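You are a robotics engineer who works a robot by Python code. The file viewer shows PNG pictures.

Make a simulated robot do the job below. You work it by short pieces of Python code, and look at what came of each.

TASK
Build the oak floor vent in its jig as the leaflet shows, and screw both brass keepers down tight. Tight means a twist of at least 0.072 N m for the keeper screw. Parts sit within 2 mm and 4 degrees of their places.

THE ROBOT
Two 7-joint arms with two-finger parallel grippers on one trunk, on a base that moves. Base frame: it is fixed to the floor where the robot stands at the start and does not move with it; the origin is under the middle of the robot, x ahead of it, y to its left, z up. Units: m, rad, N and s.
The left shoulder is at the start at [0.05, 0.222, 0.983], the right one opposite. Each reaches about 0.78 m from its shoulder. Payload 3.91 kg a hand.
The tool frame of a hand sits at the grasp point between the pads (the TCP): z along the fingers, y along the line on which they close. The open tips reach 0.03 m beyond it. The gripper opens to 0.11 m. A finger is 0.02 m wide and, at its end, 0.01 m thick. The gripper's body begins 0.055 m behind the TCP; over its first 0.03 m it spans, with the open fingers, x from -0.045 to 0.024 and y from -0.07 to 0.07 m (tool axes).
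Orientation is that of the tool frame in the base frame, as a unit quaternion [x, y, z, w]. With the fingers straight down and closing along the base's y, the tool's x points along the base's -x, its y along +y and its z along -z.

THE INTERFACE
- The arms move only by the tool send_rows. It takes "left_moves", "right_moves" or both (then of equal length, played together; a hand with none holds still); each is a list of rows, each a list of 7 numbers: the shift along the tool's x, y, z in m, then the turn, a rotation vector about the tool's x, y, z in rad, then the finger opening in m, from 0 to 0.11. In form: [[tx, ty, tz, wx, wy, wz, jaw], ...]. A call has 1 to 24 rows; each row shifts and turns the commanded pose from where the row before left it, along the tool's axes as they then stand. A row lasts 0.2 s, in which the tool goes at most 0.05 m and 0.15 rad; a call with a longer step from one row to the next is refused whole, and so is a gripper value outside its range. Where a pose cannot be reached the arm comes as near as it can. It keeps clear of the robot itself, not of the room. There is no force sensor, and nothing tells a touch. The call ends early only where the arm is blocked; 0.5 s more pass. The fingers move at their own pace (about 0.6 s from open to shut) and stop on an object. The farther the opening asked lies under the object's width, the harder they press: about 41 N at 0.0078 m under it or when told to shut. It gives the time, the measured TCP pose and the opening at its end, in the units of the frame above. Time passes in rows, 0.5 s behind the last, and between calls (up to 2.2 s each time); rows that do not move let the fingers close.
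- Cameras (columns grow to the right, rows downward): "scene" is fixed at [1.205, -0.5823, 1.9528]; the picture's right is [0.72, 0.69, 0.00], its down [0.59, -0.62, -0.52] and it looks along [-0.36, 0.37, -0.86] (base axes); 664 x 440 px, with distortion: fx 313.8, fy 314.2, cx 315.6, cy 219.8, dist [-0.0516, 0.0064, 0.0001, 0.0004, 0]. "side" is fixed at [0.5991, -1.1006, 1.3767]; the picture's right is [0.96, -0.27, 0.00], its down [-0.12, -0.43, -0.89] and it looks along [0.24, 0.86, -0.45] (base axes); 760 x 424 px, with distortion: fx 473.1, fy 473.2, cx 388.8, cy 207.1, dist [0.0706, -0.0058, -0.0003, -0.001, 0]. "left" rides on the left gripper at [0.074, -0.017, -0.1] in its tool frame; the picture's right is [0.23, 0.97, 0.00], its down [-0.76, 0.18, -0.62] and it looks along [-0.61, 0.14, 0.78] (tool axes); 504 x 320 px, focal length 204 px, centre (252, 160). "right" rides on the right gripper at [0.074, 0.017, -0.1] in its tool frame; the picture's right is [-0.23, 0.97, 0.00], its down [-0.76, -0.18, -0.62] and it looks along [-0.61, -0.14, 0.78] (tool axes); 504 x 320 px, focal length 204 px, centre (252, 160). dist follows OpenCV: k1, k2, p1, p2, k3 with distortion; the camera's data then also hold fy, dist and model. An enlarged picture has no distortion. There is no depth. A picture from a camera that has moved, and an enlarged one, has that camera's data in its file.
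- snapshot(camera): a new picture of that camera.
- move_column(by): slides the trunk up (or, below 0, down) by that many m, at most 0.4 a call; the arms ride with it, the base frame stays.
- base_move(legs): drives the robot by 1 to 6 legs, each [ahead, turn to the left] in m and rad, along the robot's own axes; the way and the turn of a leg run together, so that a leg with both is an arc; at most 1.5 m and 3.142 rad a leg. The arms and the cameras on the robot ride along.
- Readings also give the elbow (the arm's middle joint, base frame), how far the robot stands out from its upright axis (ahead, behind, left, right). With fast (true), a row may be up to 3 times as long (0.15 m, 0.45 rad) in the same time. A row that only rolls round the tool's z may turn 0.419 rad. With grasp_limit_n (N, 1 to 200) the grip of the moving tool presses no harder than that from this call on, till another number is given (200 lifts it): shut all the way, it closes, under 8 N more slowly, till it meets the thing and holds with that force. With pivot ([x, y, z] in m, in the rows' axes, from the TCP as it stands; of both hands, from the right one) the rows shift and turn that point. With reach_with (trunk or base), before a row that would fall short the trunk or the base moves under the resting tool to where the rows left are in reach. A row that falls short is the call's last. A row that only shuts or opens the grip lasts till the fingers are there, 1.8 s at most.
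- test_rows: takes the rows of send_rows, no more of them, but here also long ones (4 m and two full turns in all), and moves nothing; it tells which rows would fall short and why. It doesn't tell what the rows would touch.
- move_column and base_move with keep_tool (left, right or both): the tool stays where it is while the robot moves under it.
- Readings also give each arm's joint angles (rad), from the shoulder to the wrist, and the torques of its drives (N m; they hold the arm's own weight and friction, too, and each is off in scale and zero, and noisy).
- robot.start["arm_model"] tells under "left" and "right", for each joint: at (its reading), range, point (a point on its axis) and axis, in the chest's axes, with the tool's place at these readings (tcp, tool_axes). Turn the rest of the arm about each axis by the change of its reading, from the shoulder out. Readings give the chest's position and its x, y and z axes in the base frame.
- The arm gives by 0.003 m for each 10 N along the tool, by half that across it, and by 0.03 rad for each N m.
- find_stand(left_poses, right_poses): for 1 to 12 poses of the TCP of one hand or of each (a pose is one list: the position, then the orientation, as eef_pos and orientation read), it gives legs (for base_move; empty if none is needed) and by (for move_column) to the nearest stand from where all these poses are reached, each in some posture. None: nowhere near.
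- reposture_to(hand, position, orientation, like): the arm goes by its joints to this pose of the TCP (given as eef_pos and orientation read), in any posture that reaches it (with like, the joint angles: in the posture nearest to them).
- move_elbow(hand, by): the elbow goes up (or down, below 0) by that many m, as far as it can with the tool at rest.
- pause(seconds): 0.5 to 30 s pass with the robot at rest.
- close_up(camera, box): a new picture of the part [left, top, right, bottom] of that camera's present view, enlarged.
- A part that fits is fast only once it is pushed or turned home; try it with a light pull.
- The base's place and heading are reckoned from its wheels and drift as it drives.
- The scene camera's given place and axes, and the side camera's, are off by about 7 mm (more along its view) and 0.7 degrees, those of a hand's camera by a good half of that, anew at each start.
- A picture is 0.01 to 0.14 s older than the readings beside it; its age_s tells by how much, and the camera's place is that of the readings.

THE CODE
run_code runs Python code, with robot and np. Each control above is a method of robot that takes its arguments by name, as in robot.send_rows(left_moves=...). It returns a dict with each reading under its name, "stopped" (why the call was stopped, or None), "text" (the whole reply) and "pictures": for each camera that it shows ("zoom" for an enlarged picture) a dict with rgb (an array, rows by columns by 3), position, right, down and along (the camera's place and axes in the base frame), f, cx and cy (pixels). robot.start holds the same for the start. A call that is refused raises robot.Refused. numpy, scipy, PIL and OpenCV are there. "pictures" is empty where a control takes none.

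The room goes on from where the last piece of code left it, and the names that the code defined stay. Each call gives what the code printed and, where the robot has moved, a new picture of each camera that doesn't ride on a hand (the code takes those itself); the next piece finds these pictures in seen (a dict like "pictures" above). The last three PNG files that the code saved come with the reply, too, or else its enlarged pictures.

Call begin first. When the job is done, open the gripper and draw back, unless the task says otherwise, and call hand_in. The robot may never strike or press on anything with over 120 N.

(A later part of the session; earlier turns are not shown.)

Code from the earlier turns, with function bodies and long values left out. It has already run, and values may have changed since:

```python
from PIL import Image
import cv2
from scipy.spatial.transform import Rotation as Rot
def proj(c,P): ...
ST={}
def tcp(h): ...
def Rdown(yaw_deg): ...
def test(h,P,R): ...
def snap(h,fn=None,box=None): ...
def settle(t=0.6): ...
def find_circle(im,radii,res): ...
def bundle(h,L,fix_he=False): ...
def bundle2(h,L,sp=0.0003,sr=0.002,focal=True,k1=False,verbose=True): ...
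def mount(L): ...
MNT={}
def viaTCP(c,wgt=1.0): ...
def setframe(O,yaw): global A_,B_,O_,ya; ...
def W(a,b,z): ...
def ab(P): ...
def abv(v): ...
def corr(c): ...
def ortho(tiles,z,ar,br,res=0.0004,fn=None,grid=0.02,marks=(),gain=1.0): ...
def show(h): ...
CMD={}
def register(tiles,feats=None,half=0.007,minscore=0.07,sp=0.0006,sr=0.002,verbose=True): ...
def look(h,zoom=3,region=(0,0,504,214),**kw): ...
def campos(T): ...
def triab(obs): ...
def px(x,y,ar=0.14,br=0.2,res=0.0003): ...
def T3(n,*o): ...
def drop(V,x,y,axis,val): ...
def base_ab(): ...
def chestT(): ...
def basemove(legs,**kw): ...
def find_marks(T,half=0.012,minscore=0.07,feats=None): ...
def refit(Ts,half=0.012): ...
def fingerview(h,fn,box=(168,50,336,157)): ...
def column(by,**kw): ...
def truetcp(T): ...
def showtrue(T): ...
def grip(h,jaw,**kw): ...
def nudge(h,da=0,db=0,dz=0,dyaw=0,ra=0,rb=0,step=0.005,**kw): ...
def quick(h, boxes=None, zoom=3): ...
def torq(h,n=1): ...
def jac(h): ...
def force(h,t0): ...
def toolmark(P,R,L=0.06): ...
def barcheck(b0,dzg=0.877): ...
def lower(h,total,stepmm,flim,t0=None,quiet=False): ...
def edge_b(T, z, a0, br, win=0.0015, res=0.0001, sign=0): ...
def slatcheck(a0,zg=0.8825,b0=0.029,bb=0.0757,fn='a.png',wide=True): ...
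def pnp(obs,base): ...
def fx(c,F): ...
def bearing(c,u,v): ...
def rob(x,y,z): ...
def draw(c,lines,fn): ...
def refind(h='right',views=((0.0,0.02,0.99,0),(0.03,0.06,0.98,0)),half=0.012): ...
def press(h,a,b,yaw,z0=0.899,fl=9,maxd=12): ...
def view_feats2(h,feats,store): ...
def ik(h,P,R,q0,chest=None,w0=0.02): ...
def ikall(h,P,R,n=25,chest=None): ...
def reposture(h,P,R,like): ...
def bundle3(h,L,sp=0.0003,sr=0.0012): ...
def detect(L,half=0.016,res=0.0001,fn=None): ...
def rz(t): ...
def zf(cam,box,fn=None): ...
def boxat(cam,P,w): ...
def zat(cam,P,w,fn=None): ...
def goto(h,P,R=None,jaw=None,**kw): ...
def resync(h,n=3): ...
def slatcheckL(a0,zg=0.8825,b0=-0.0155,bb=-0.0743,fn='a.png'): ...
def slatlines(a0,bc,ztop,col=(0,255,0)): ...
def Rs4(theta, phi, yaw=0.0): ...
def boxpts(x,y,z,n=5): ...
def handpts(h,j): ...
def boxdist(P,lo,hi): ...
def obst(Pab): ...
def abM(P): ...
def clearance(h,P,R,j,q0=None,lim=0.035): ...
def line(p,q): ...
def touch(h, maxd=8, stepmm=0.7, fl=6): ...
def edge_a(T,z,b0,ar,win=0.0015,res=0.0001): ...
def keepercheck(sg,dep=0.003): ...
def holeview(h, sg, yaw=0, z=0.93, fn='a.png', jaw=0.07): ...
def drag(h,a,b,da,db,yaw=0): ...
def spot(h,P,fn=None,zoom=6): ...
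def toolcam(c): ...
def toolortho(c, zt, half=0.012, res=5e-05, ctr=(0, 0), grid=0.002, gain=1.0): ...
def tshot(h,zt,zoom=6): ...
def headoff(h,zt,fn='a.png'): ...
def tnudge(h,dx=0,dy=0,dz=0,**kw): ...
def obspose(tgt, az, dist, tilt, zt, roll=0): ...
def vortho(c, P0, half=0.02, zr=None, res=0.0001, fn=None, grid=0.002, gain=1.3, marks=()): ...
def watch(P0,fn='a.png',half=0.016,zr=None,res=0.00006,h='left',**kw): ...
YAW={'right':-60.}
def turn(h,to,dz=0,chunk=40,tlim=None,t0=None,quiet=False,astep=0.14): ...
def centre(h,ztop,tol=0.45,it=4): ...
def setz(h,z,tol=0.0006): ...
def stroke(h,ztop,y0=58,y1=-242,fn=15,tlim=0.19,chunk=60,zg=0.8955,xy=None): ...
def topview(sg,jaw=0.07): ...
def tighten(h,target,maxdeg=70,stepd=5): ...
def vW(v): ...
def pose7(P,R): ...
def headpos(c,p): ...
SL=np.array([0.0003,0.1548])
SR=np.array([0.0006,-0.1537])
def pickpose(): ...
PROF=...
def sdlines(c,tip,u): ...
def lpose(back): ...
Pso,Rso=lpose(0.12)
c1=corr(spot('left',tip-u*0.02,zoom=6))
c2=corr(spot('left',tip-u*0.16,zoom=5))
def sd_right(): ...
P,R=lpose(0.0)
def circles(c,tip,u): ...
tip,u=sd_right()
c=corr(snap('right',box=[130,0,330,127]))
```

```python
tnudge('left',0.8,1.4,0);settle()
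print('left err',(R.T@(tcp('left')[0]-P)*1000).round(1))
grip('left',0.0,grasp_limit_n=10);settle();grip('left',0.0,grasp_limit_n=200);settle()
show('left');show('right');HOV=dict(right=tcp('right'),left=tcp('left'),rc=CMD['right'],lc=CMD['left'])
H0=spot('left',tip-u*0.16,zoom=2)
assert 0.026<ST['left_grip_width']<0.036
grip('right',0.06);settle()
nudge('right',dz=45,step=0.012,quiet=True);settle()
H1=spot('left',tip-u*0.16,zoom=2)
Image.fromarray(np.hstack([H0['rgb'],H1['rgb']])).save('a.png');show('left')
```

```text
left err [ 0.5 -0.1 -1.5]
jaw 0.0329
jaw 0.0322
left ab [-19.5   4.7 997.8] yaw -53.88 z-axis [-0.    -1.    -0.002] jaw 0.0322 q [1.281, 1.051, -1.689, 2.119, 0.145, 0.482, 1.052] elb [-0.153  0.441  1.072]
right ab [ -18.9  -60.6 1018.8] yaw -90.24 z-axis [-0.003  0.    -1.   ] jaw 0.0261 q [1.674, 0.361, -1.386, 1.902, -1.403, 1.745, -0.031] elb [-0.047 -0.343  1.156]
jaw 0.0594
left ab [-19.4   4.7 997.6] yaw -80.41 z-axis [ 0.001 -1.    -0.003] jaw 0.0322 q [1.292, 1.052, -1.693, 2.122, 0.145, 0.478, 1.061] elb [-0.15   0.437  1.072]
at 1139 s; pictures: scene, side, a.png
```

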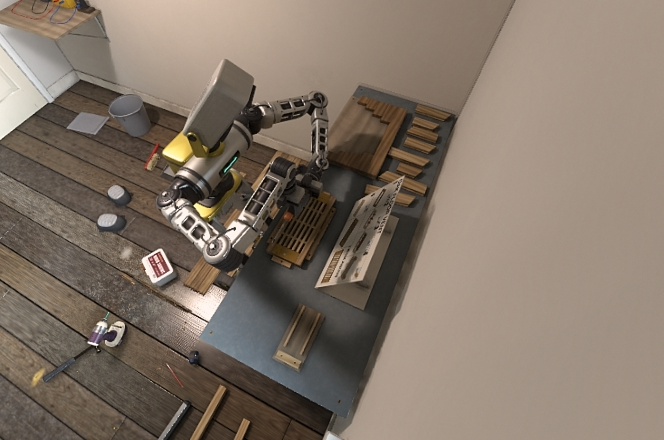

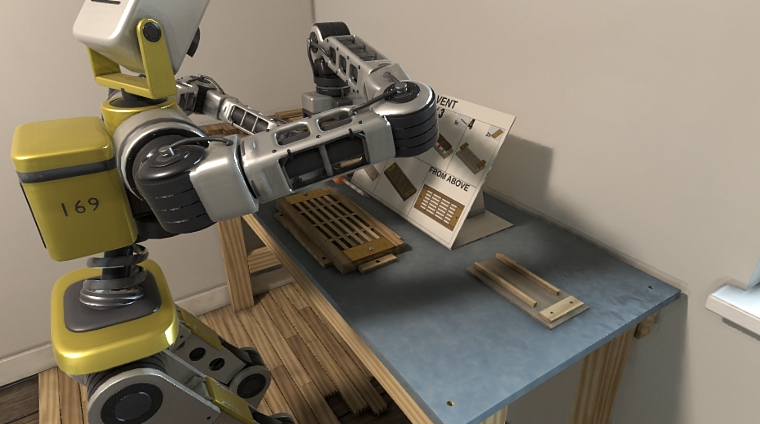

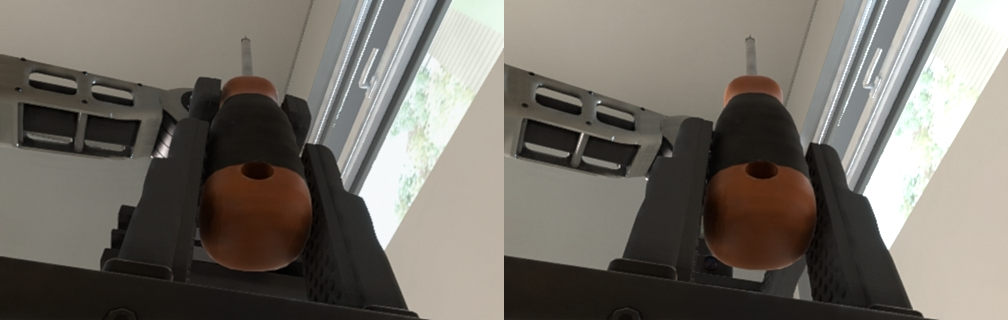

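```python
goto('right',W(-0.02,-0.20,1.065),Rdown(-100),jaw=0.11,quiet=True)
goto('right',W(-0.02,-0.30,1.06),Rdown(-190),quiet=True)
goto('right',W(-0.02,-0.32,1.05),Rdown(-265),quiet=True);show('right')
P,R=obspose((-0.035,-0.18),-90,0.075,50,0.995)
clearance('right',P,R,0.11);print(test('right',P,R))
```

```text
right ab [ -19.1 -319.4 1048.1] yaw 95.10 z-axis [-0.006 -0.002 -1.   ] jaw 0.1099 q [2.016, 1.18, -1.663, 2.037, -1.269, 1.782, 2.334] elb [-0.221 -0.519  1.174]
[ -35. -255.  995.] [ 1.76  1.46 -1.78  2.08 -0.77  1.12  1.95] e 0.0000 elb [-0.29 -0.54  1.12] {}
every row is in reach
at 1146 s; pictures: scene, side
```

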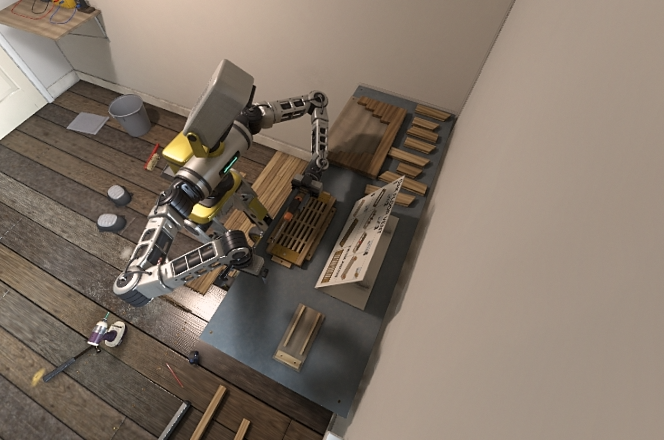

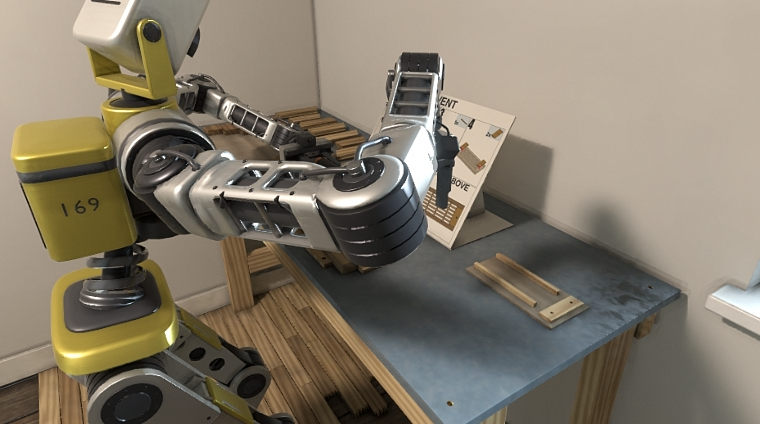

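```python
PL,RL=tcp('left');tipw=PL+RL@np.array([0,0,0.186])
_,R=obspose((0,0),-90,0.075,50,0.995)
P=tipw+RL[:,2]*0.19-R@MNT['right'][0];print(ab(P))
goto('right',P,R,quiet=True);settle();show('right')
def lview(c,zt,half=0.008,res=0.00003,gain=1.8):
    # plane z=zt of the LEFT tool, seen from the tip side; tool +x down, tool +y to the right
    c=corr(c);PL,RL=tcp('left');xs=np.arange(-half,half,res);Y,X=np.meshgrid(xs,xs)
    Pw=PL+X[...,None]*RL[:,0]+Y[...,None]*RL[:,1]+zt*RL[:,2]
    uv=proj(c,Pw.reshape(-1,3)).reshape(X.shape+(2,)).astype(np.float32)
    im=cv2.remap(np.ascontiguousarray(c['rgb']),uv[...,0]-0.5,uv[...,1]-0.5,cv2.INTER_CUBIC);o=(255*(im/255.)**(1/gain)).astype(np.uint8)
    cv2.drawMarker(o,(int(half/res),int(half/res)),(0,255,0),cv2.MARKER_CROSS,11,1);return o
c=spot('right',tipw,'b.png');print(campos(c),ab(tipw))
Image.fromarray(lview(c,0.184)).save('a.png')
ct=tshot('left',0.186);TIP0=ct
Image.fromarray(toolortho(ct,0.186,0.012,0.00005,gain=1.5)[1]).save('c.png')
```

```text
[-0.0025 -0.2479  0.9884]
right ab [  -3.7 -248.9  986.6] yaw 89.76 z-axis [-0.003  0.765 -0.644] jaw 0.1099 q [1.616, 1.351, -1.653, 1.967, -0.782, 1.11, 1.944] elb [-0.254 -0.535  1.123]
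[-0.0225 -0.376   0.996 ] [-0.0195 -0.1813  0.9969]
at 1149 s; pictures: scene, side, b.png, a.png, c.png
```

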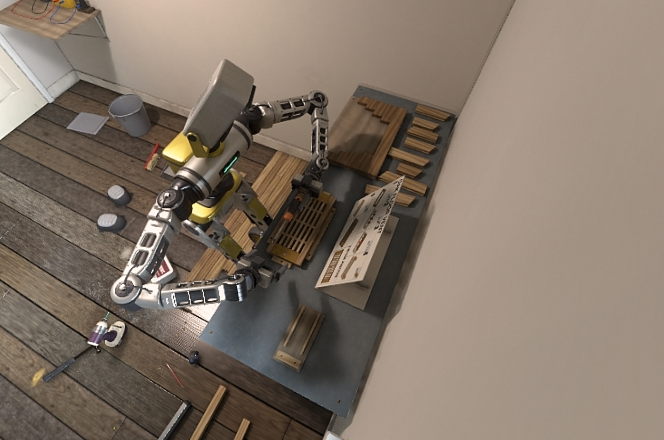

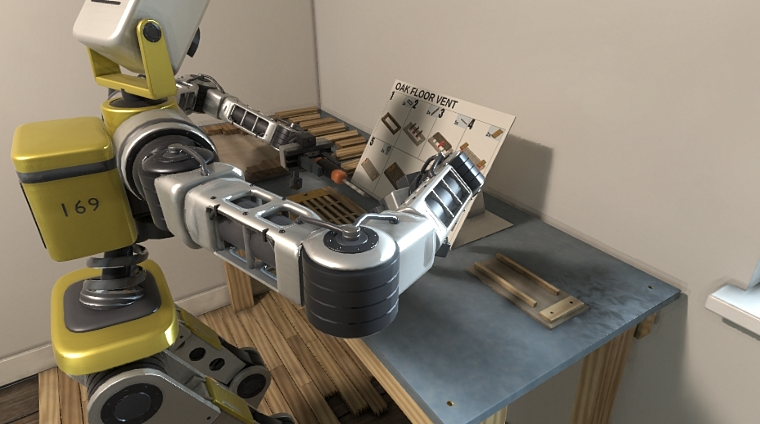

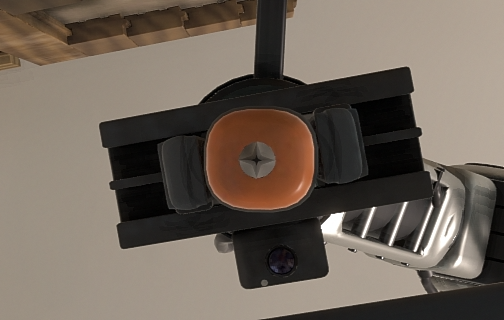

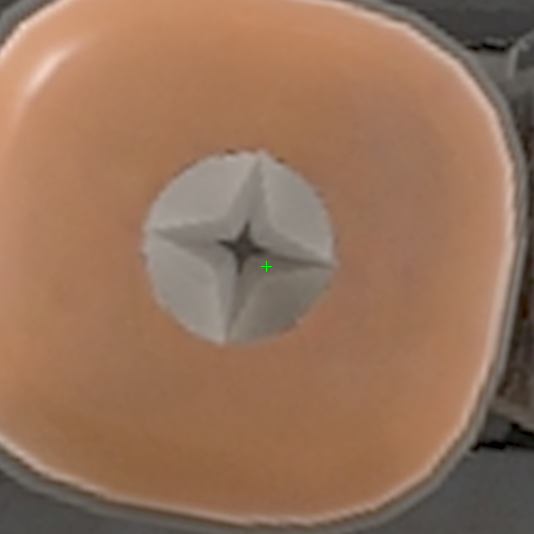

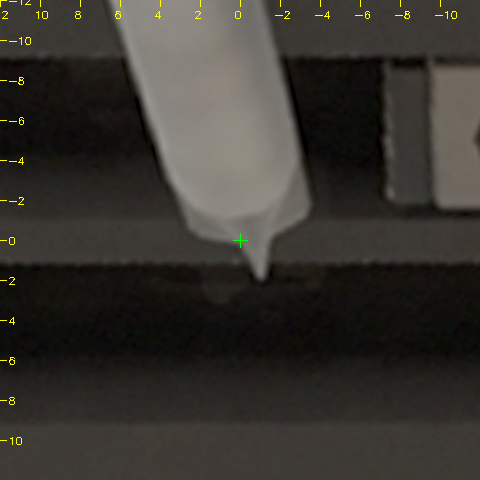

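```python
TIP=np.array([-0.0006,-0.0005,0.186]);XOFF=10.3
psi=11.5-XOFF-90
Rv=Rdown(psi);Pv=W(SL[0],SL[1],0.915)-Rv@TIP
clearance('left',Pv,Rv,0.032)
print(test('left',Pv+np.array([0,0,0.01]),Rv))
goto('left',Pv+np.array([0,0,0.01]),Rv,step=0.025,astep=0.1,quiet=True);settle();show('left');YAW['left']=psi
P,R=obspose(SL,-95,0.10,40,0.918);clearance('right',P,R,0.11);print(test('right',P+np.array([0,0,0.04]),R))
```

```text
[   1.  155. 1101.] [ 2.74  0.62 -2.44  1.94 -0.75  1.34  2.43] e 0.0000 elb [-0.2   0.36  1.34] {}
every row is in reach
left ab [   0.3  156.8 1112.7] yaw -88.94 z-axis [ 0.  0. -1.] jaw 0.0322 q [2.569, 0.757, -2.175, 1.932, -0.885, 1.511, 2.553] elb [-0.178  0.383  1.308]
[ -8.  55. 918.] [ 2.13  0.08 -2.36  1.94 -0.5   0.08  2.44] e 0.0000 elb [-0.07 -0.27  1.27] {}
every row is in reach
at 1153 s; pictures: scene, side
```

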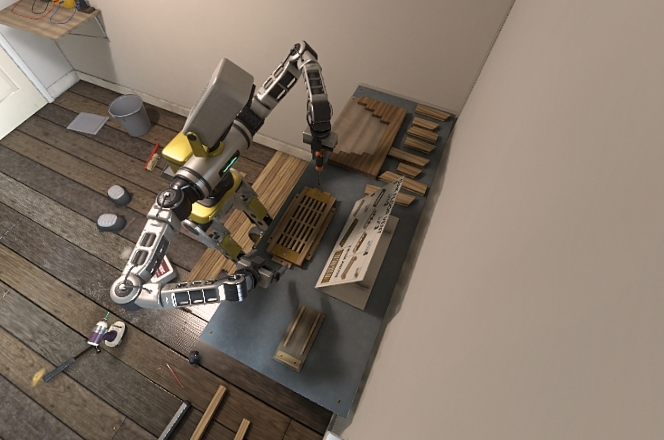

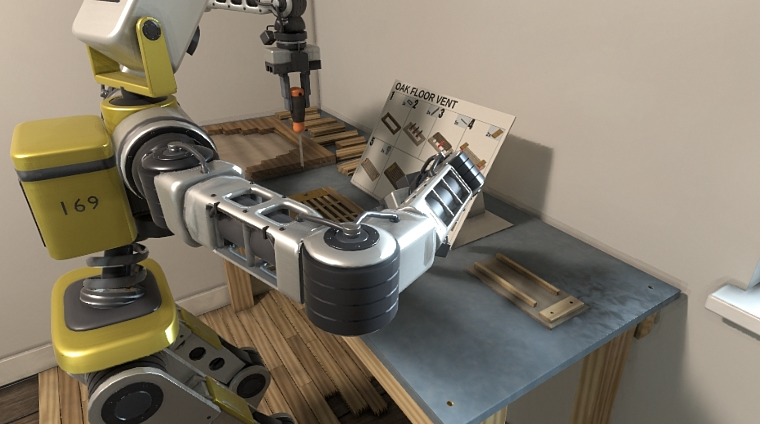

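```python
for az in(-110,-125,-140):
    P,R=obspose(SL,az,0.10,40,0.918);clearance('right',P,R,0.11);print(az,test('right',P+np.array([0,0,0.04]),R))
```

```text
[-34.  61. 918.] [ 2.27 -0.08 -2.4   2.11  0.08 -0.24  2.25] e 0.0000 elb [-0.09 -0.22  1.3 ] {}
-110 every row is in reach
[-57.  73. 918.] [ 2.29 -0.18 -2.27  2.19  0.52 -0.53  2.17] e 0.0000 elb [-0.1  -0.19  1.3 ] {}
-125 right hand would fall short: row 8, 9 (row 8: the arm would meet the robot's body; short by 0.029 m and 0.052 rad; another posture of the arm reaches the last pose; with reach_with the robot looks for a place from which the rows are in reach)
[-76.  91. 918.] [ 2.19 -0.25 -2.09  2.17  0.84 -0.87  2.12] e 0.0000 elb [-0.09 -0.16  1.28] {}
-140 right hand would fall short: row 6, 7, 8, 9 (row 6: the arm would meet the robot's body; short by 0.004 m and 0.017 rad; another posture of the arm reaches the last pose; with reach_with the robot looks for a place from which the rows are in reach)
at 1153 s; pictures: scene, side
```

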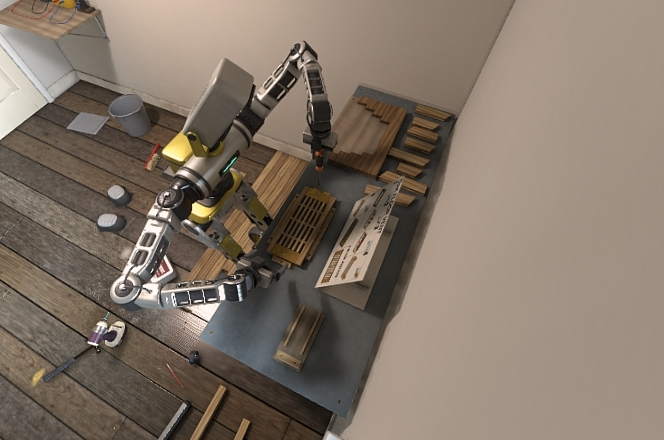

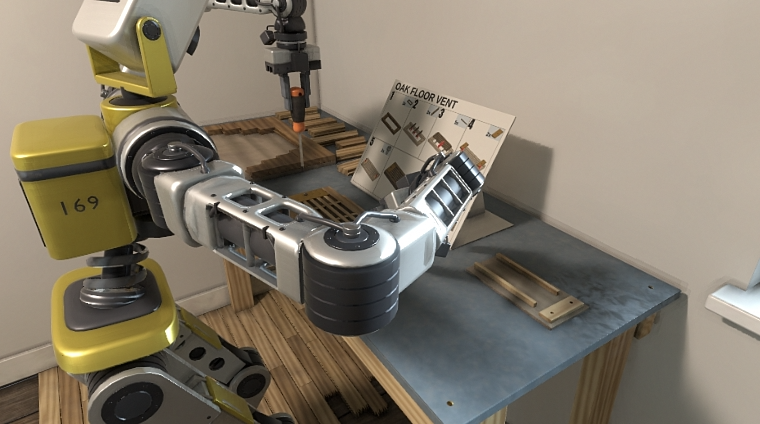

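```python
P,R=obspose(SL,-85,0.115,38,0.918);clearance('right',P,R,0.11)
goto('right',P+np.array([0,0,0.04]),R,quiet=True);goto('right',P,R,step=0.02,quiet=True);show('right')
print('baseline CW');b=turn('left',psi-40,0,chunk=10)
def tighten(h,maxdeg,stepd=5,stop=None,n=1):
    y0=YAW[h];L=[]
    for k in range(int(round(maxdeg/stepd))):
        turn(h,YAW[h]-stepd,0,quiet=True,astep=0.03);t1=ST[h+'_joint torques'][6];t=torq(h,n)[6]
        L.append((y0-YAW[h],t1,t));print('turned %.0f'%(y0-YAW[h]),'tq %.3f mean %.3f'%(t1,t),'q7 %.3f'%ST[h+'_joint angles'][6],'z %.1f'%(tcp(h)[0][2]*1000),'jaw',ST[h+'_grip_width'])
        if stop is not None and stop(t1):break
    return np.array(L)
b=tighten('left',50,5)
psi-=90;Rv=Rdown(psi)
goto('left',W(SL[0],SL[1],0.875)-Rv@TIP,Rv,step=0.012,quiet=True);settle();show('left')
o=watch((SL[0],SL[1],0.87),'a.png',half=0.012,zr=(0.860,0.888),res=0.00005,h='right',marks=[(SL[0],SL[1],0.868)]);print(vortho.r)
c=spot('left',W(SL[0],SL[1],0.87));ortho(c,0.868,(SL[0]-0.012,SL[0]+0.012),(SL[1]-0.012,SL[1]+0.012),0.00005,'b.png',grid=0.002,gain=1.5);print(campos(c))
```

```text
[ 10.  40. 918.] [ 1.65  0.38 -1.83  1.81 -1.3   0.7   2.73] e 0.0000 elb [-0.05 -0.35  1.14] {}
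right ab [ 11.4  39.4 915.5] yaw 94.86 z-axis [-0.052  0.614 -0.788] jaw 0.1099 q [1.676, 0.374, -1.859, 1.813, -1.272, 0.675, 2.726] elb [-0.047 -0.348  1.137]
baseline CW
yaw -97 lag 0.26 tq7 0.000 q7 2.43 [  -0.9  156.9 1110.7] cmdz 1111.0 jaw 0.0322 
yaw -105 lag 0.30 tq7 0.020 q7 2.30 [  -0.8  157.2 1110.8] cmdz 1111.0 jaw 0.0322 
yaw -113 lag 0.28 tq7 -0.020 q7 2.17 [  -0.9  157.1 1110.7] cmdz 1111.0 jaw 0.0322 
yaw -121 lag 0.15 tq7 0.050 q7 2.04 [  -0.   157.1 1111.4] cmdz 1111.0 jaw 0.0322 
yaw -129 lag 0.12 tq7 0.040 q7 1.91 [   0.3  156.5 1111. ] cmdz 1111.0 jaw 0.0322 
turned 5 tq -0.010 mean -0.010 q7 1.831 z 1111.1 jaw 0.0322
turned 10 tq -0.010 mean -0.010 q7 1.744 z 1111.3 jaw 0.0322
turned 15 tq 0.040 mean 0.040 q7 1.658 z 1110.9 jaw 0.0322
turned 20 tq -0.020 mean -0.020 q7 1.578 z 1111.2 jaw 0.0322
turned 25 tq -0.030 mean -0.030 q7 1.496 z 1110.6 jaw 0.0322
turned 30 tq -0.020 mean -0.020 q7 1.415 z 1111.7 jaw 0.0322
turned 35 tq -0.020 mean -0.020 q7 1.333 z 1111.2 jaw 0.0322
turned 40 tq -0.010 mean -0.010 q7 1.257 z 1109.6 jaw 0.0322
turned 45 tq 0.000 mean 0.000 q7 1.173 z 1111.5 jaw 0.0322
turned 50 tq -0.040 mean -0.040 q7 1.082 z 1110.8 jaw 0.0322
left ab [   0.4  154.8 1060.6] yaw -178.74 z-axis [ 0.     0.002 -1.   ] jaw 0.0322 q [2.286, 0.85, -1.944, 2.016, -1.082, 1.552, 1.124] elb [-0.148  0.402  1.247]
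[ 1.      0.0088 -0.    ]
[0.0681 0.1753 1.1609]
at 1170 s; pictures: scene, side, a.png, b.png
```

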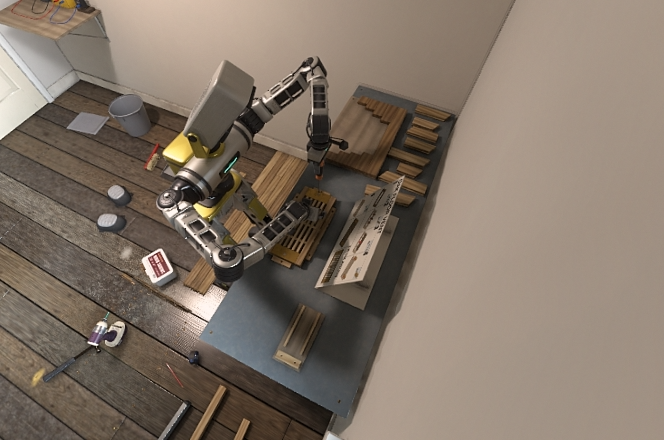

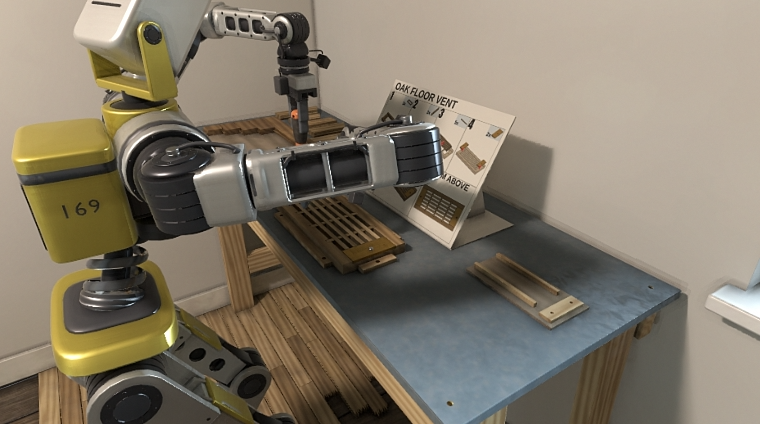

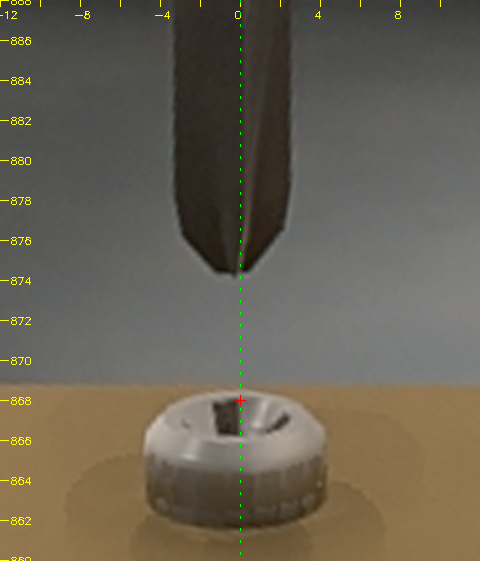

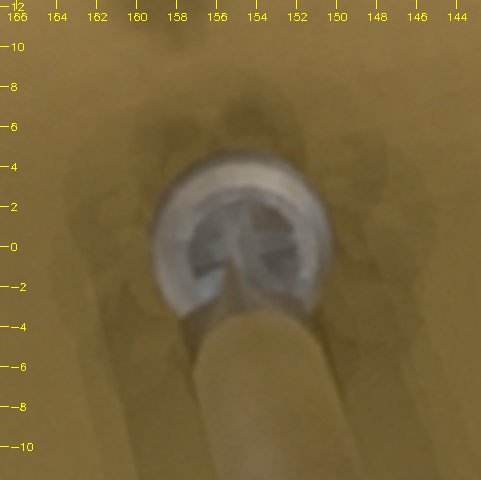

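```python
nudge('left',0,-0.3,-4,quiet=True)
nudge('left',dz=-0.5,quiet=True);tL0=torq('left',3)
ok=lower('left',9,0.8,7,t0=tL0);print(ok)
o=watch((SL[0],SL[1],0.87),'a.png',half=0.012,zr=(0.860,0.880),res=0.00004,h='right',marks=[(SL[0],SL[1],0.868)])
c=spot('left',W(SL[0],SL[1],0.87));ortho(c,0.868,(SL[0]-0.012,SL[0]+0.012),(SL[1]-0.012,SL[1]+0.012),0.00005,'b.png',grid=0.002,gain=1.5);
```

```text
cmd z 1055.7 meas [  -0.8  153.8 1056.5] F [-0.2  0.1 -1.3]
cmd z 1054.9 meas [  -0.8  153.8 1056.4] F [ 0.3  0.1 -1.3]
cmd z 1054.1 meas [   0.5  152.9 1054.5] F [-0.6  0.3 -0.7]
cmd z 1053.3 meas [   0.5  152.9 1054.4] F [-0.2  0.2 -1.1]
cmd z 1052.5 meas [   0.4  154.2 1051.6] F [-0.1  0.4 -1.4]
cmd z 1051.7 meas [   0.5  154.3 1051.6] F [-0.3  0.6 -0.9]
cmd z 1050.9 meas [   0.9  154.5 1052.8] F [-0.2  0.4 -0.9]
cmd z 1050.1 meas [   0.3  154.5 1052.2] F [ 0.6 -1.3 -4.3]
cmd z 1049.3 meas [   0.4  154.1 1052.2] F [-0.3 -1.1 -4. ]
cmd z 1048.5 meas [   0.2  154.2 1052.2] F [-1.9  0.2 -6.6]
cmd z 1047.7 meas [  -0.6  154.7 1050.2] F [-0.  -1.9 -9.8]
False
at 1177 s; pictures: scene, side, a.png, b.png
```

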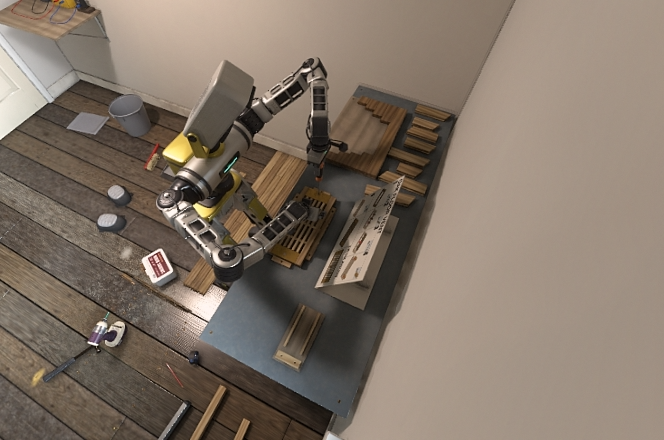

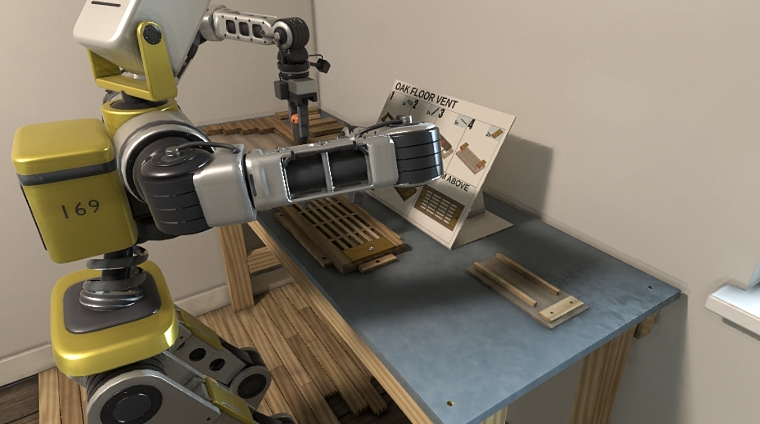

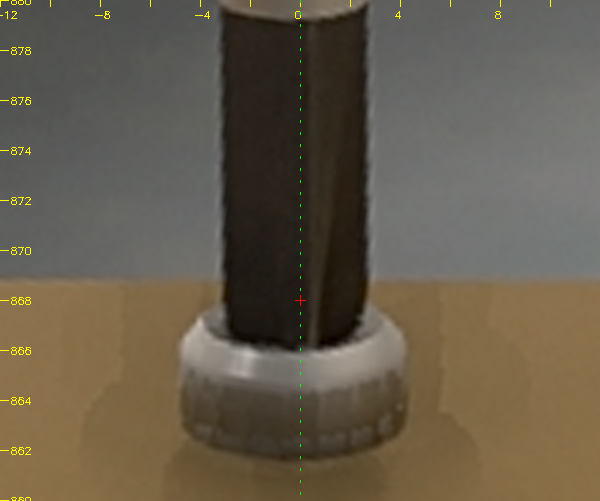

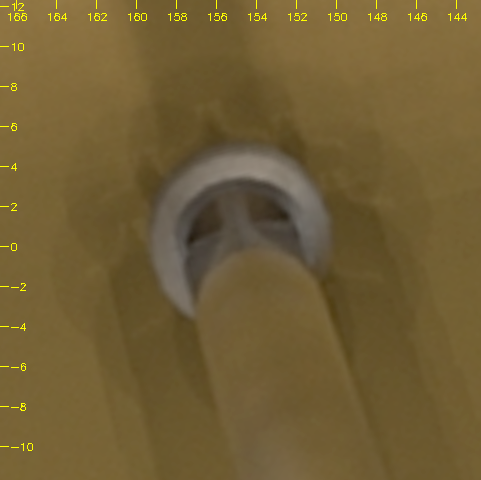

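```python
def drive(maxdeg,stepd=4,lim=-0.148,t0=None):
    h='left';L=[];done=0
    for k in range(int(round(maxdeg/stepd))):
        P,R=CMD[h];tw=P+R@TIP;Rn=rz(np.radians(-stepd))@R
        goto(h,tw-Rn@TIP,Rn,astep=0.03,check=False,quiet=True);YAW[h]-=stepd;done+=stepd
        t1=ST[h+'_joint torques'][6];L.append((done,t1))
        print('turned %.0f'%done,'tq %.3f'%t1,'q7 %.3f'%ST[h+'_joint angles'][6],'z %.1f'%(tcp(h)[0][2]*1000),'jaw',ST[h+'_grip_width'],force(h,t0) if t0 is not None else '')
        if t1<=lim:break
    return np.array(L)
nudge('left',dz=-1.8,step=0.002,quiet=True);print(force('left',tL0))
D1=drive(48,4,t0=tL0)
o=watch((SL[0],SL[1],0.87),'a.png',half=0.012,zr=(0.860,0.880),res=0.00004,h='right',marks=[(SL[0],SL[1],0.868)])
c=spot('left',W(SL[0],SL[1],0.87));ortho(c,0.868,(SL[0]-0.012,SL[0]+0.012),(SL[1]-0.012,SL[1]+0.012),0.00005,'b.png',grid=0.002,gain=1.5);
```

```text
[  1.2  -3.8 -15.6]
turned 4 tq -0.080 q7 1.070 z 1050.2 jaw 0.0322 [  1.3  -4.  -15.6]
turned 8 tq -0.080 q7 0.993 z 1050.2 jaw 0.0322 [ -0.8  -1.1 -13.8]
turned 12 tq -0.080 q7 0.930 z 1050.2 jaw 0.0322 [  0.9  -4.2 -14.8]
turned 16 tq -0.080 q7 0.859 z 1050.2 jaw 0.0322 [ -2.   -1.7 -12.2]
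turned 20 tq -0.080 q7 0.794 z 1051.6 jaw 0.0322 [ -0.5  -1.4 -13.3]
turned 24 tq -0.090 q7 0.724 z 1051.5 jaw 0.0322 [  1.   -2.2 -13.9]
turned 28 tq -0.080 q7 0.663 z 1051.5 jaw 0.0322 [ -1.   -2.  -16.1]
turned 32 tq -0.060 q7 0.595 z 1051.5 jaw 0.0322 [ -2.   -0.6 -11.7]
turned 36 tq -0.120 q7 0.522 z 1052.3 jaw 0.0322 [ -0.5  -2.8 -13.8]
turned 40 tq -0.110 q7 0.452 z 1050.0 jaw 0.0322 [ -1.3  -1.9 -13.6]
turned 44 tq -0.110 q7 0.387 z 1051.8 jaw 0.0322 [  0.7  -0.7 -13.7]
turned 48 tq -0.110 q7 0.318 z 1051.9 jaw 0.0322 [ -2.5  -0.9 -11.7]
at 1188 s; pictures: scene, side, a.png, b.png
```

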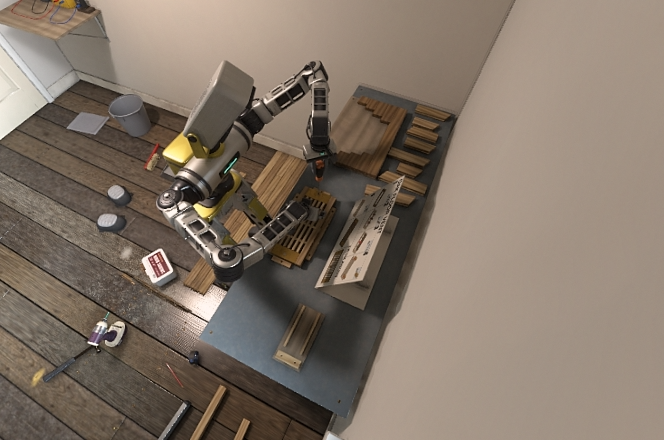

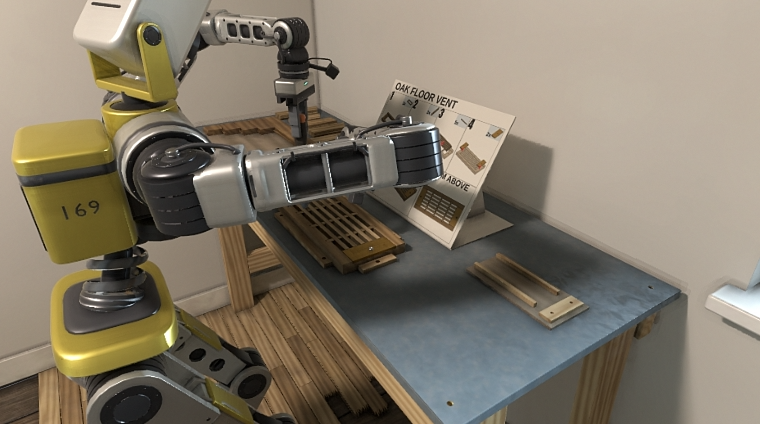

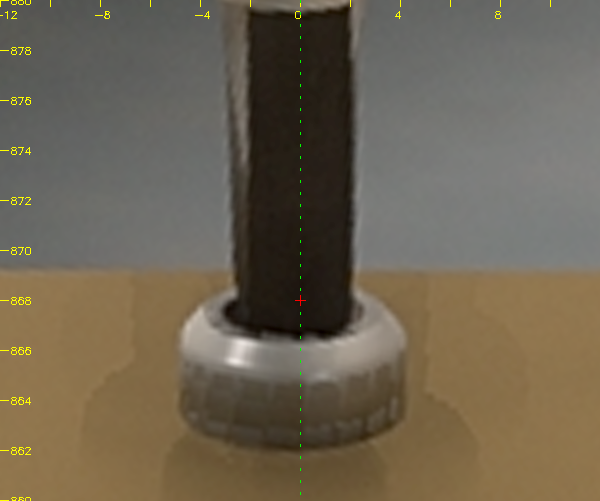

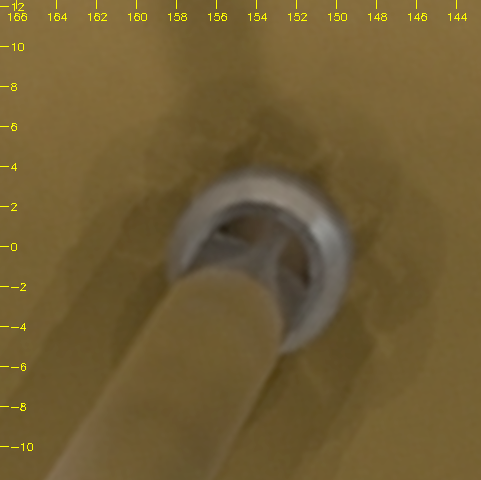

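```python
D2=drive(44,4,lim=-0.15,t0=tL0)
o=watch((SL[0],SL[1],0.87),'a.png',half=0.012,zr=(0.860,0.880),res=0.00004,h='right',marks=[(SL[0],SL[1],0.868)])
c=spot('left',W(SL[0],SL[1],0.87));ortho(c,0.868,(SL[0]-0.012,SL[0]+0.012),(SL[1]-0.012,SL[1]+0.012),0.00005,'b.png',grid=0.002,gain=1.5);print(YAW)
```

```text
turned 4 tq -0.110 q7 0.258 z 1051.0 jaw 0.0322 [  0.2  -1.7 -13.4]
turned 8 tq -0.140 q7 0.187 z 1051.0 jaw 0.0322 [ -1.3  -2.  -13.7]
turned 12 tq -0.130 q7 0.117 z 1051.5 jaw 0.0322 [  0.1  -1.7 -13. ]
turned 16 tq -0.090 q7 0.049 z 1051.5 jaw 0.0322 [  0.4  -2.9 -13. ]
turned 20 tq -0.120 q7 -0.017 z 1051.0 jaw 0.0322 [ -1.1  -0.9 -13.2]
turned 24 tq -0.140 q7 -0.089 z 1051.0 jaw 0.0322 [ -1.2  -1.4 -13.2]
turned 28 tq -0.150 q7 -0.157 z 1051.0 jaw 0.0322 [ -2.4  -1.5 -13.3]
{'right': 0, 'left': -254.8}
at 1194 s; pictures: scene, side, a.png, b.png
```

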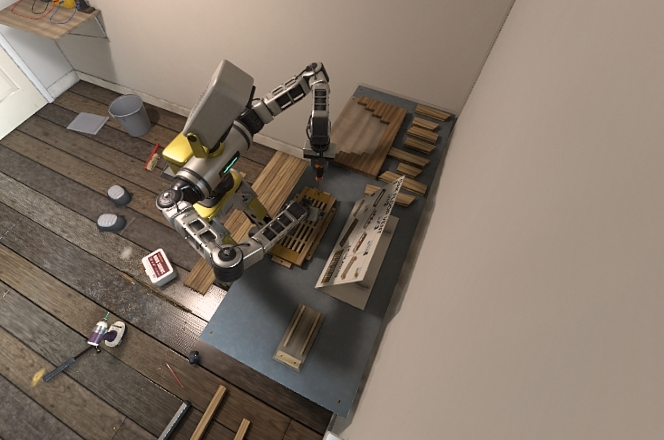

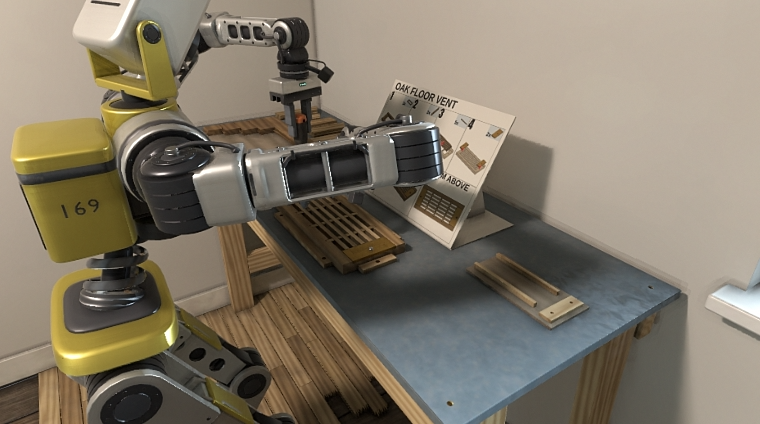

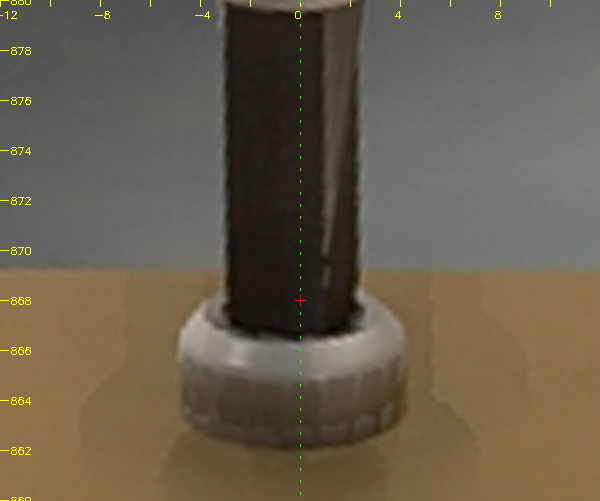

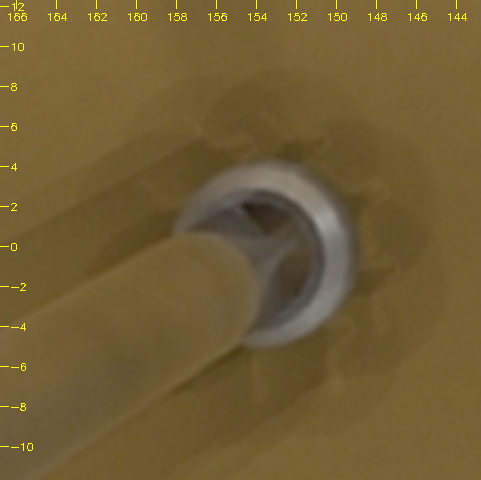

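```python
P,R=CMD['left'];tw=P+R@TIP;Rn=rz(np.radians(1.0))@R
goto('left',tw-Rn@TIP,Rn,check=False,quiet=True);YAW['left']+=1
nudge('left',dz=5,step=0.002,quiet=True);print(force('left',tL0))
nudge('left',dz=8,step=0.003,quiet=True);print(force('left',tL0))
o=watch((SL[0],SL[1],0.87),'a.png',half=0.012,zr=(0.860,0.884),res=0.00004,h='right',marks=[(SL[0],SL[1],0.868)])
nudge('left',dz=35,step=0.015,quiet=True);CMD.pop('left');show('left')
ct=tshot('left',0.186)
Image.fromarray(np.hstack([toolortho(x,0.186,0.012,0.00005,gain=1.5)[1] for x in(TIP0,ct)])).save('c.png')
c=spot('left',W(SL[0],SL[1],0.87));ortho(c,0.868,(SL[0]-0.008,SL[0]+0.008),(SL[1]-0.008,SL[1]+0.008),0.00004,'b.png',grid=0.002,gain=1.5)
P0,R0=tcp('right');goto('right',P0+np.array([0,0,0.04]),R0,quiet=True)
P,R=obspose(SR,-90,0.115,38,0.918);clearance('right',P,R,0.11);print(test('right',P+np.array([0,0,0.04]),R))
psi=-32-XOFF-180;Rv=Rdown(psi);print(psi)
for p_ in(psi+90,psi,psi-90):
    q=list(ST['left_joint angles']);q[6]=np.radians(p_+250)+0.3;clearance('left',W(SR[0],SR[1],0.866)-Rdown(p_)@TIP,Rdown(p_),0.032,q0=q)
```

```text
[-0.8 -0.  -1.2]
[-2.1  1.4  2.3]
left ab [   0.9  154.1 1093.6] yaw 106.05 z-axis [-0.001  0.004 -1.   ] jaw 0.0322 q [2.208, 0.852, -1.759, 1.951, -1.077, 1.696, -0.169] elb [-0.139  0.401  1.239]
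[   1. -269.  918.] [ 1.66  1.32 -1.84  1.96 -1.01  1.06  1.97] e 0.0000 elb [-0.24 -0.53  1.12] {}
every row is in reach
-222.3
[   1. -154. 1052.] [ 2.03 -0.14 -1.68  1.31 -1.09  1.53  2.27] e 0.0000 elb [-0.05  0.13  1.24] {}
[   1. -154. 1052.] [ 2.03 -0.14 -1.68  1.31 -1.09  1.53  0.7 ] e 0.0000 elb [-0.05  0.13  1.24] {}
[  -0. -154. 1052.] [ 2.03 -0.14 -1.68  1.31 -1.09  1.53 -0.86] e 0.0000 elb [-0.05  0.13  1.24] {}
at 1199 s; pictures: scene, side, a.png, c.png, b.png
```

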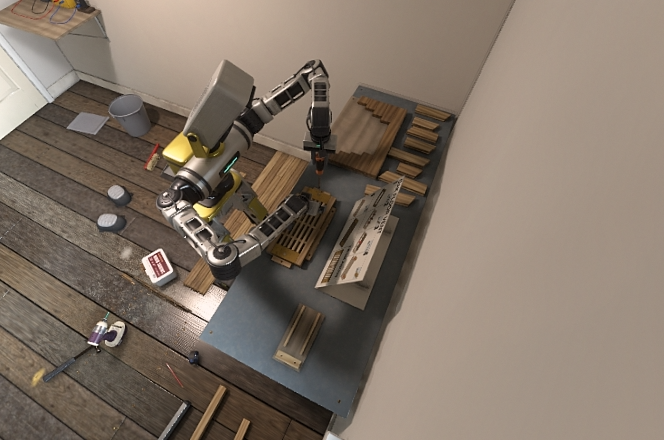

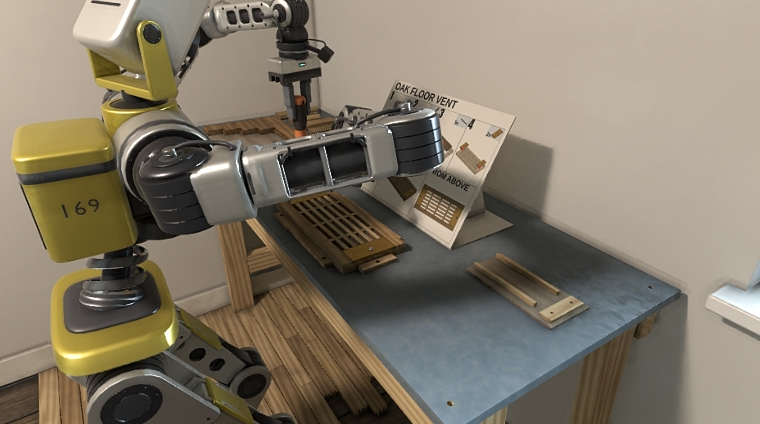

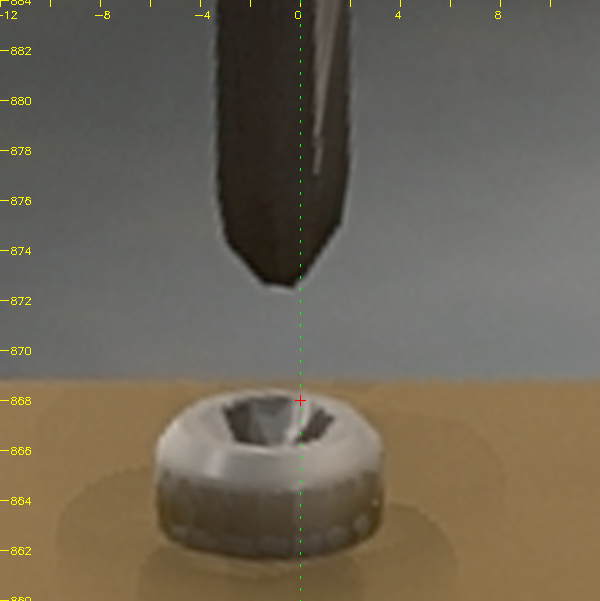

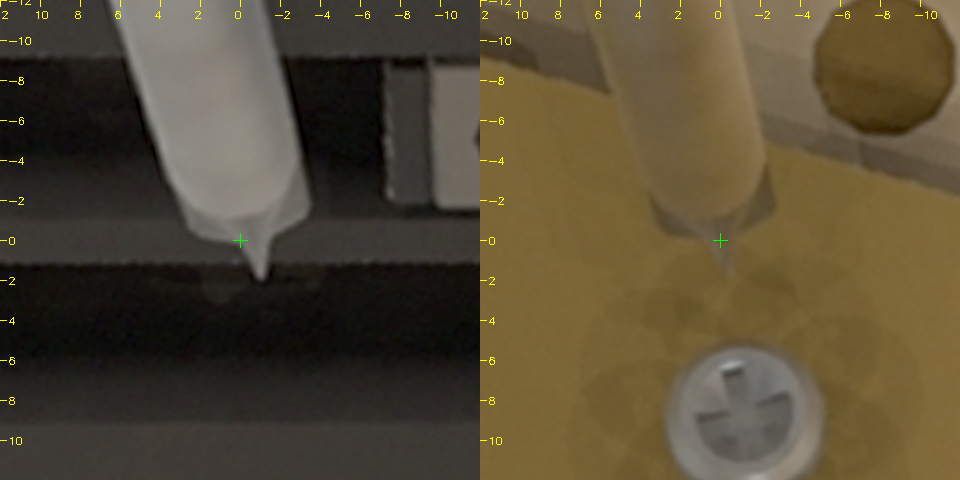

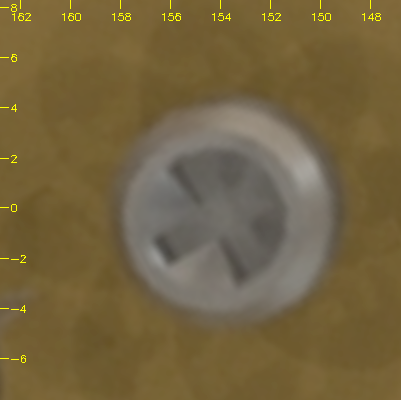

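```python
TIP=np.array([-0.0006,0.0002,0.186])
goto('right',P+np.array([0,0,0.04]),R,quiet=True);goto('right',P,R,step=0.02,quiet=True);show('right')
psi=-32-XOFF-90;Rv=Rdown(psi)
goto('left',W(0,0.0,0.915)-Rdown(-190)@TIP,Rdown(-190),step=0.03,quiet=True)
goto('left',W(SR[0],SR[1],0.91)-Rv@TIP,Rv,step=0.03,quiet=True);YAW['left']=psi
goto('left',W(SR[0],SR[1],0.874)-Rv@TIP,Rv,step=0.012,quiet=True);settle();show('left')
def both(S):
    o=watch((S[0],S[1],0.87),'a.png',half=0.012,zr=(0.860,0.884),res=0.00005,h='right',marks=[(S[0],S[1],0.868)])
    c=spot('left',W(S[0],S[1],0.87));o2=ortho(c,0.868,(S[0]-0.012,S[0]+0.012),(S[1]-0.012,S[1]+0.012),0.00005,'ret',grid=0.002,gain=1.5);print(vortho.r,campos(c))
    n=min(o.shape[0],o2.shape[0]);Image.fromarray(np.hstack([o[:n],o2[:n]])).save('a.png')
both(SR)
```

```text
right ab [   2.3 -269.5  918.6] yaw 89.99 z-axis [-0.004  0.617 -0.787] jaw 0.1099 q [1.599, 1.311, -1.772, 1.948, -1.012, 1.077, 1.974] elb [-0.24  -0.534  1.116]
left ab [   2.4 -152.4 1063.2] yaw -132.08 z-axis [ 0.003 -0.003 -1.   ] jaw 0.0323 q [2.309, -0.201, -2.004, 1.302, -0.688, 1.323, 2.082] elb [-0.098  0.113  1.307]
[ 0.9975 -0.0707 -0.    ] [ 0.0335 -0.0879  1.1625]
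at 1209 s; pictures: scene, side, a.png
```

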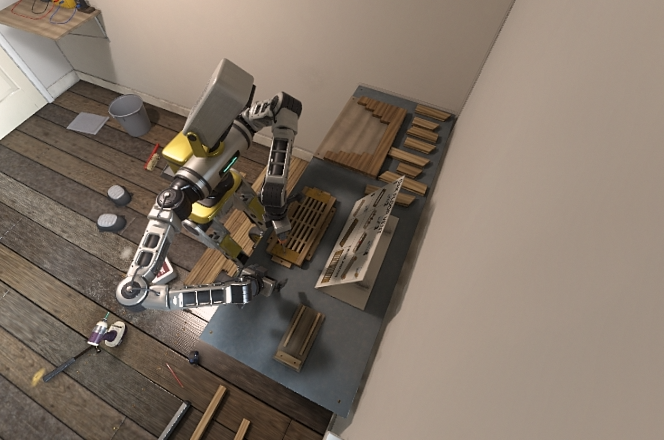

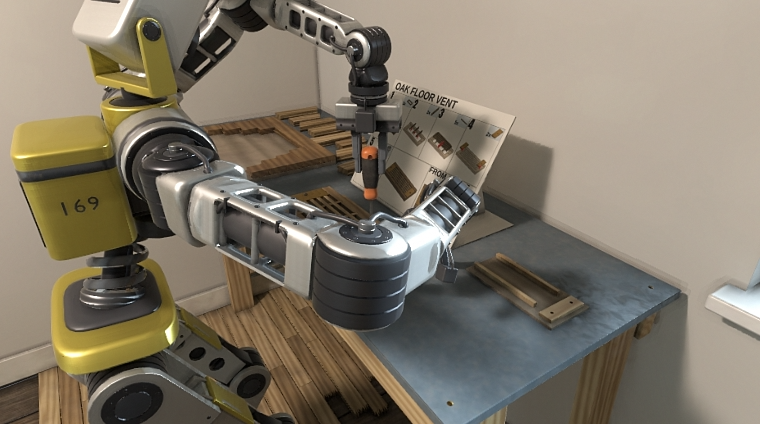

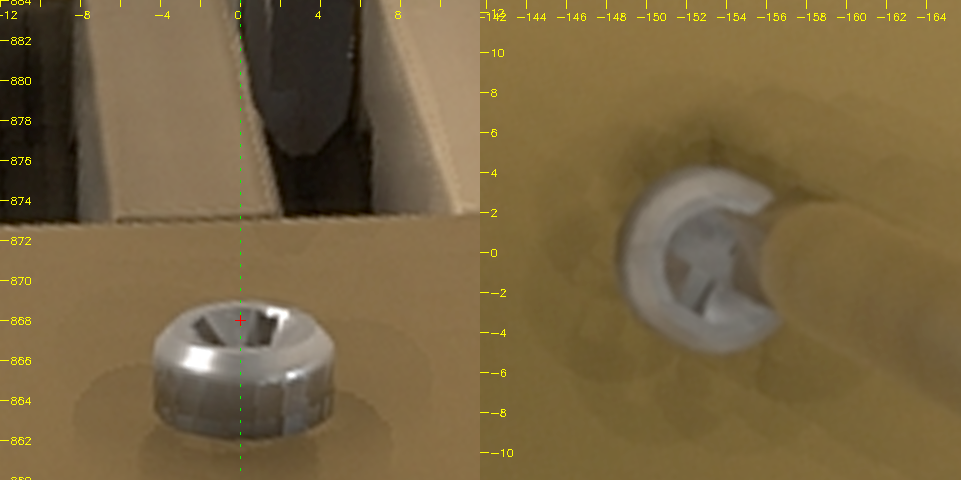

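```python
nudge('left',-2.5,-0.5,-4.5,quiet=True);settle();show('left')
both(SR)
def headtool(zt):
    ct=tshot('left',zt);im,o=toolortho(ct,zt,0.01,0.00004,gain=1.5)
    cv2.circle(o,(int((0.01-TIP[1])/0.00004),int((0.01+TIP[0])/0.00004)),int(0.0036/0.00004),(255,0,0),1,cv2.LINE_AA)
    Image.fromarray(o).save('b.png')
headtool(tcp('left')[0][2]-0.868)
```

```text
left ab [  -0.2 -151.9 1060.4] yaw -132.23 z-axis [ 0.002 -0.001 -1.   ] jaw 0.0323 q [2.309, -0.201, -2.007, 1.318, -0.689, 1.309, 2.093] elb [-0.098  0.113  1.307]
[ 0.9975 -0.0707 -0.    ] [ 0.032  -0.0879  1.1599]
at 1210 s; pictures: scene, side, a.png, b.png
```

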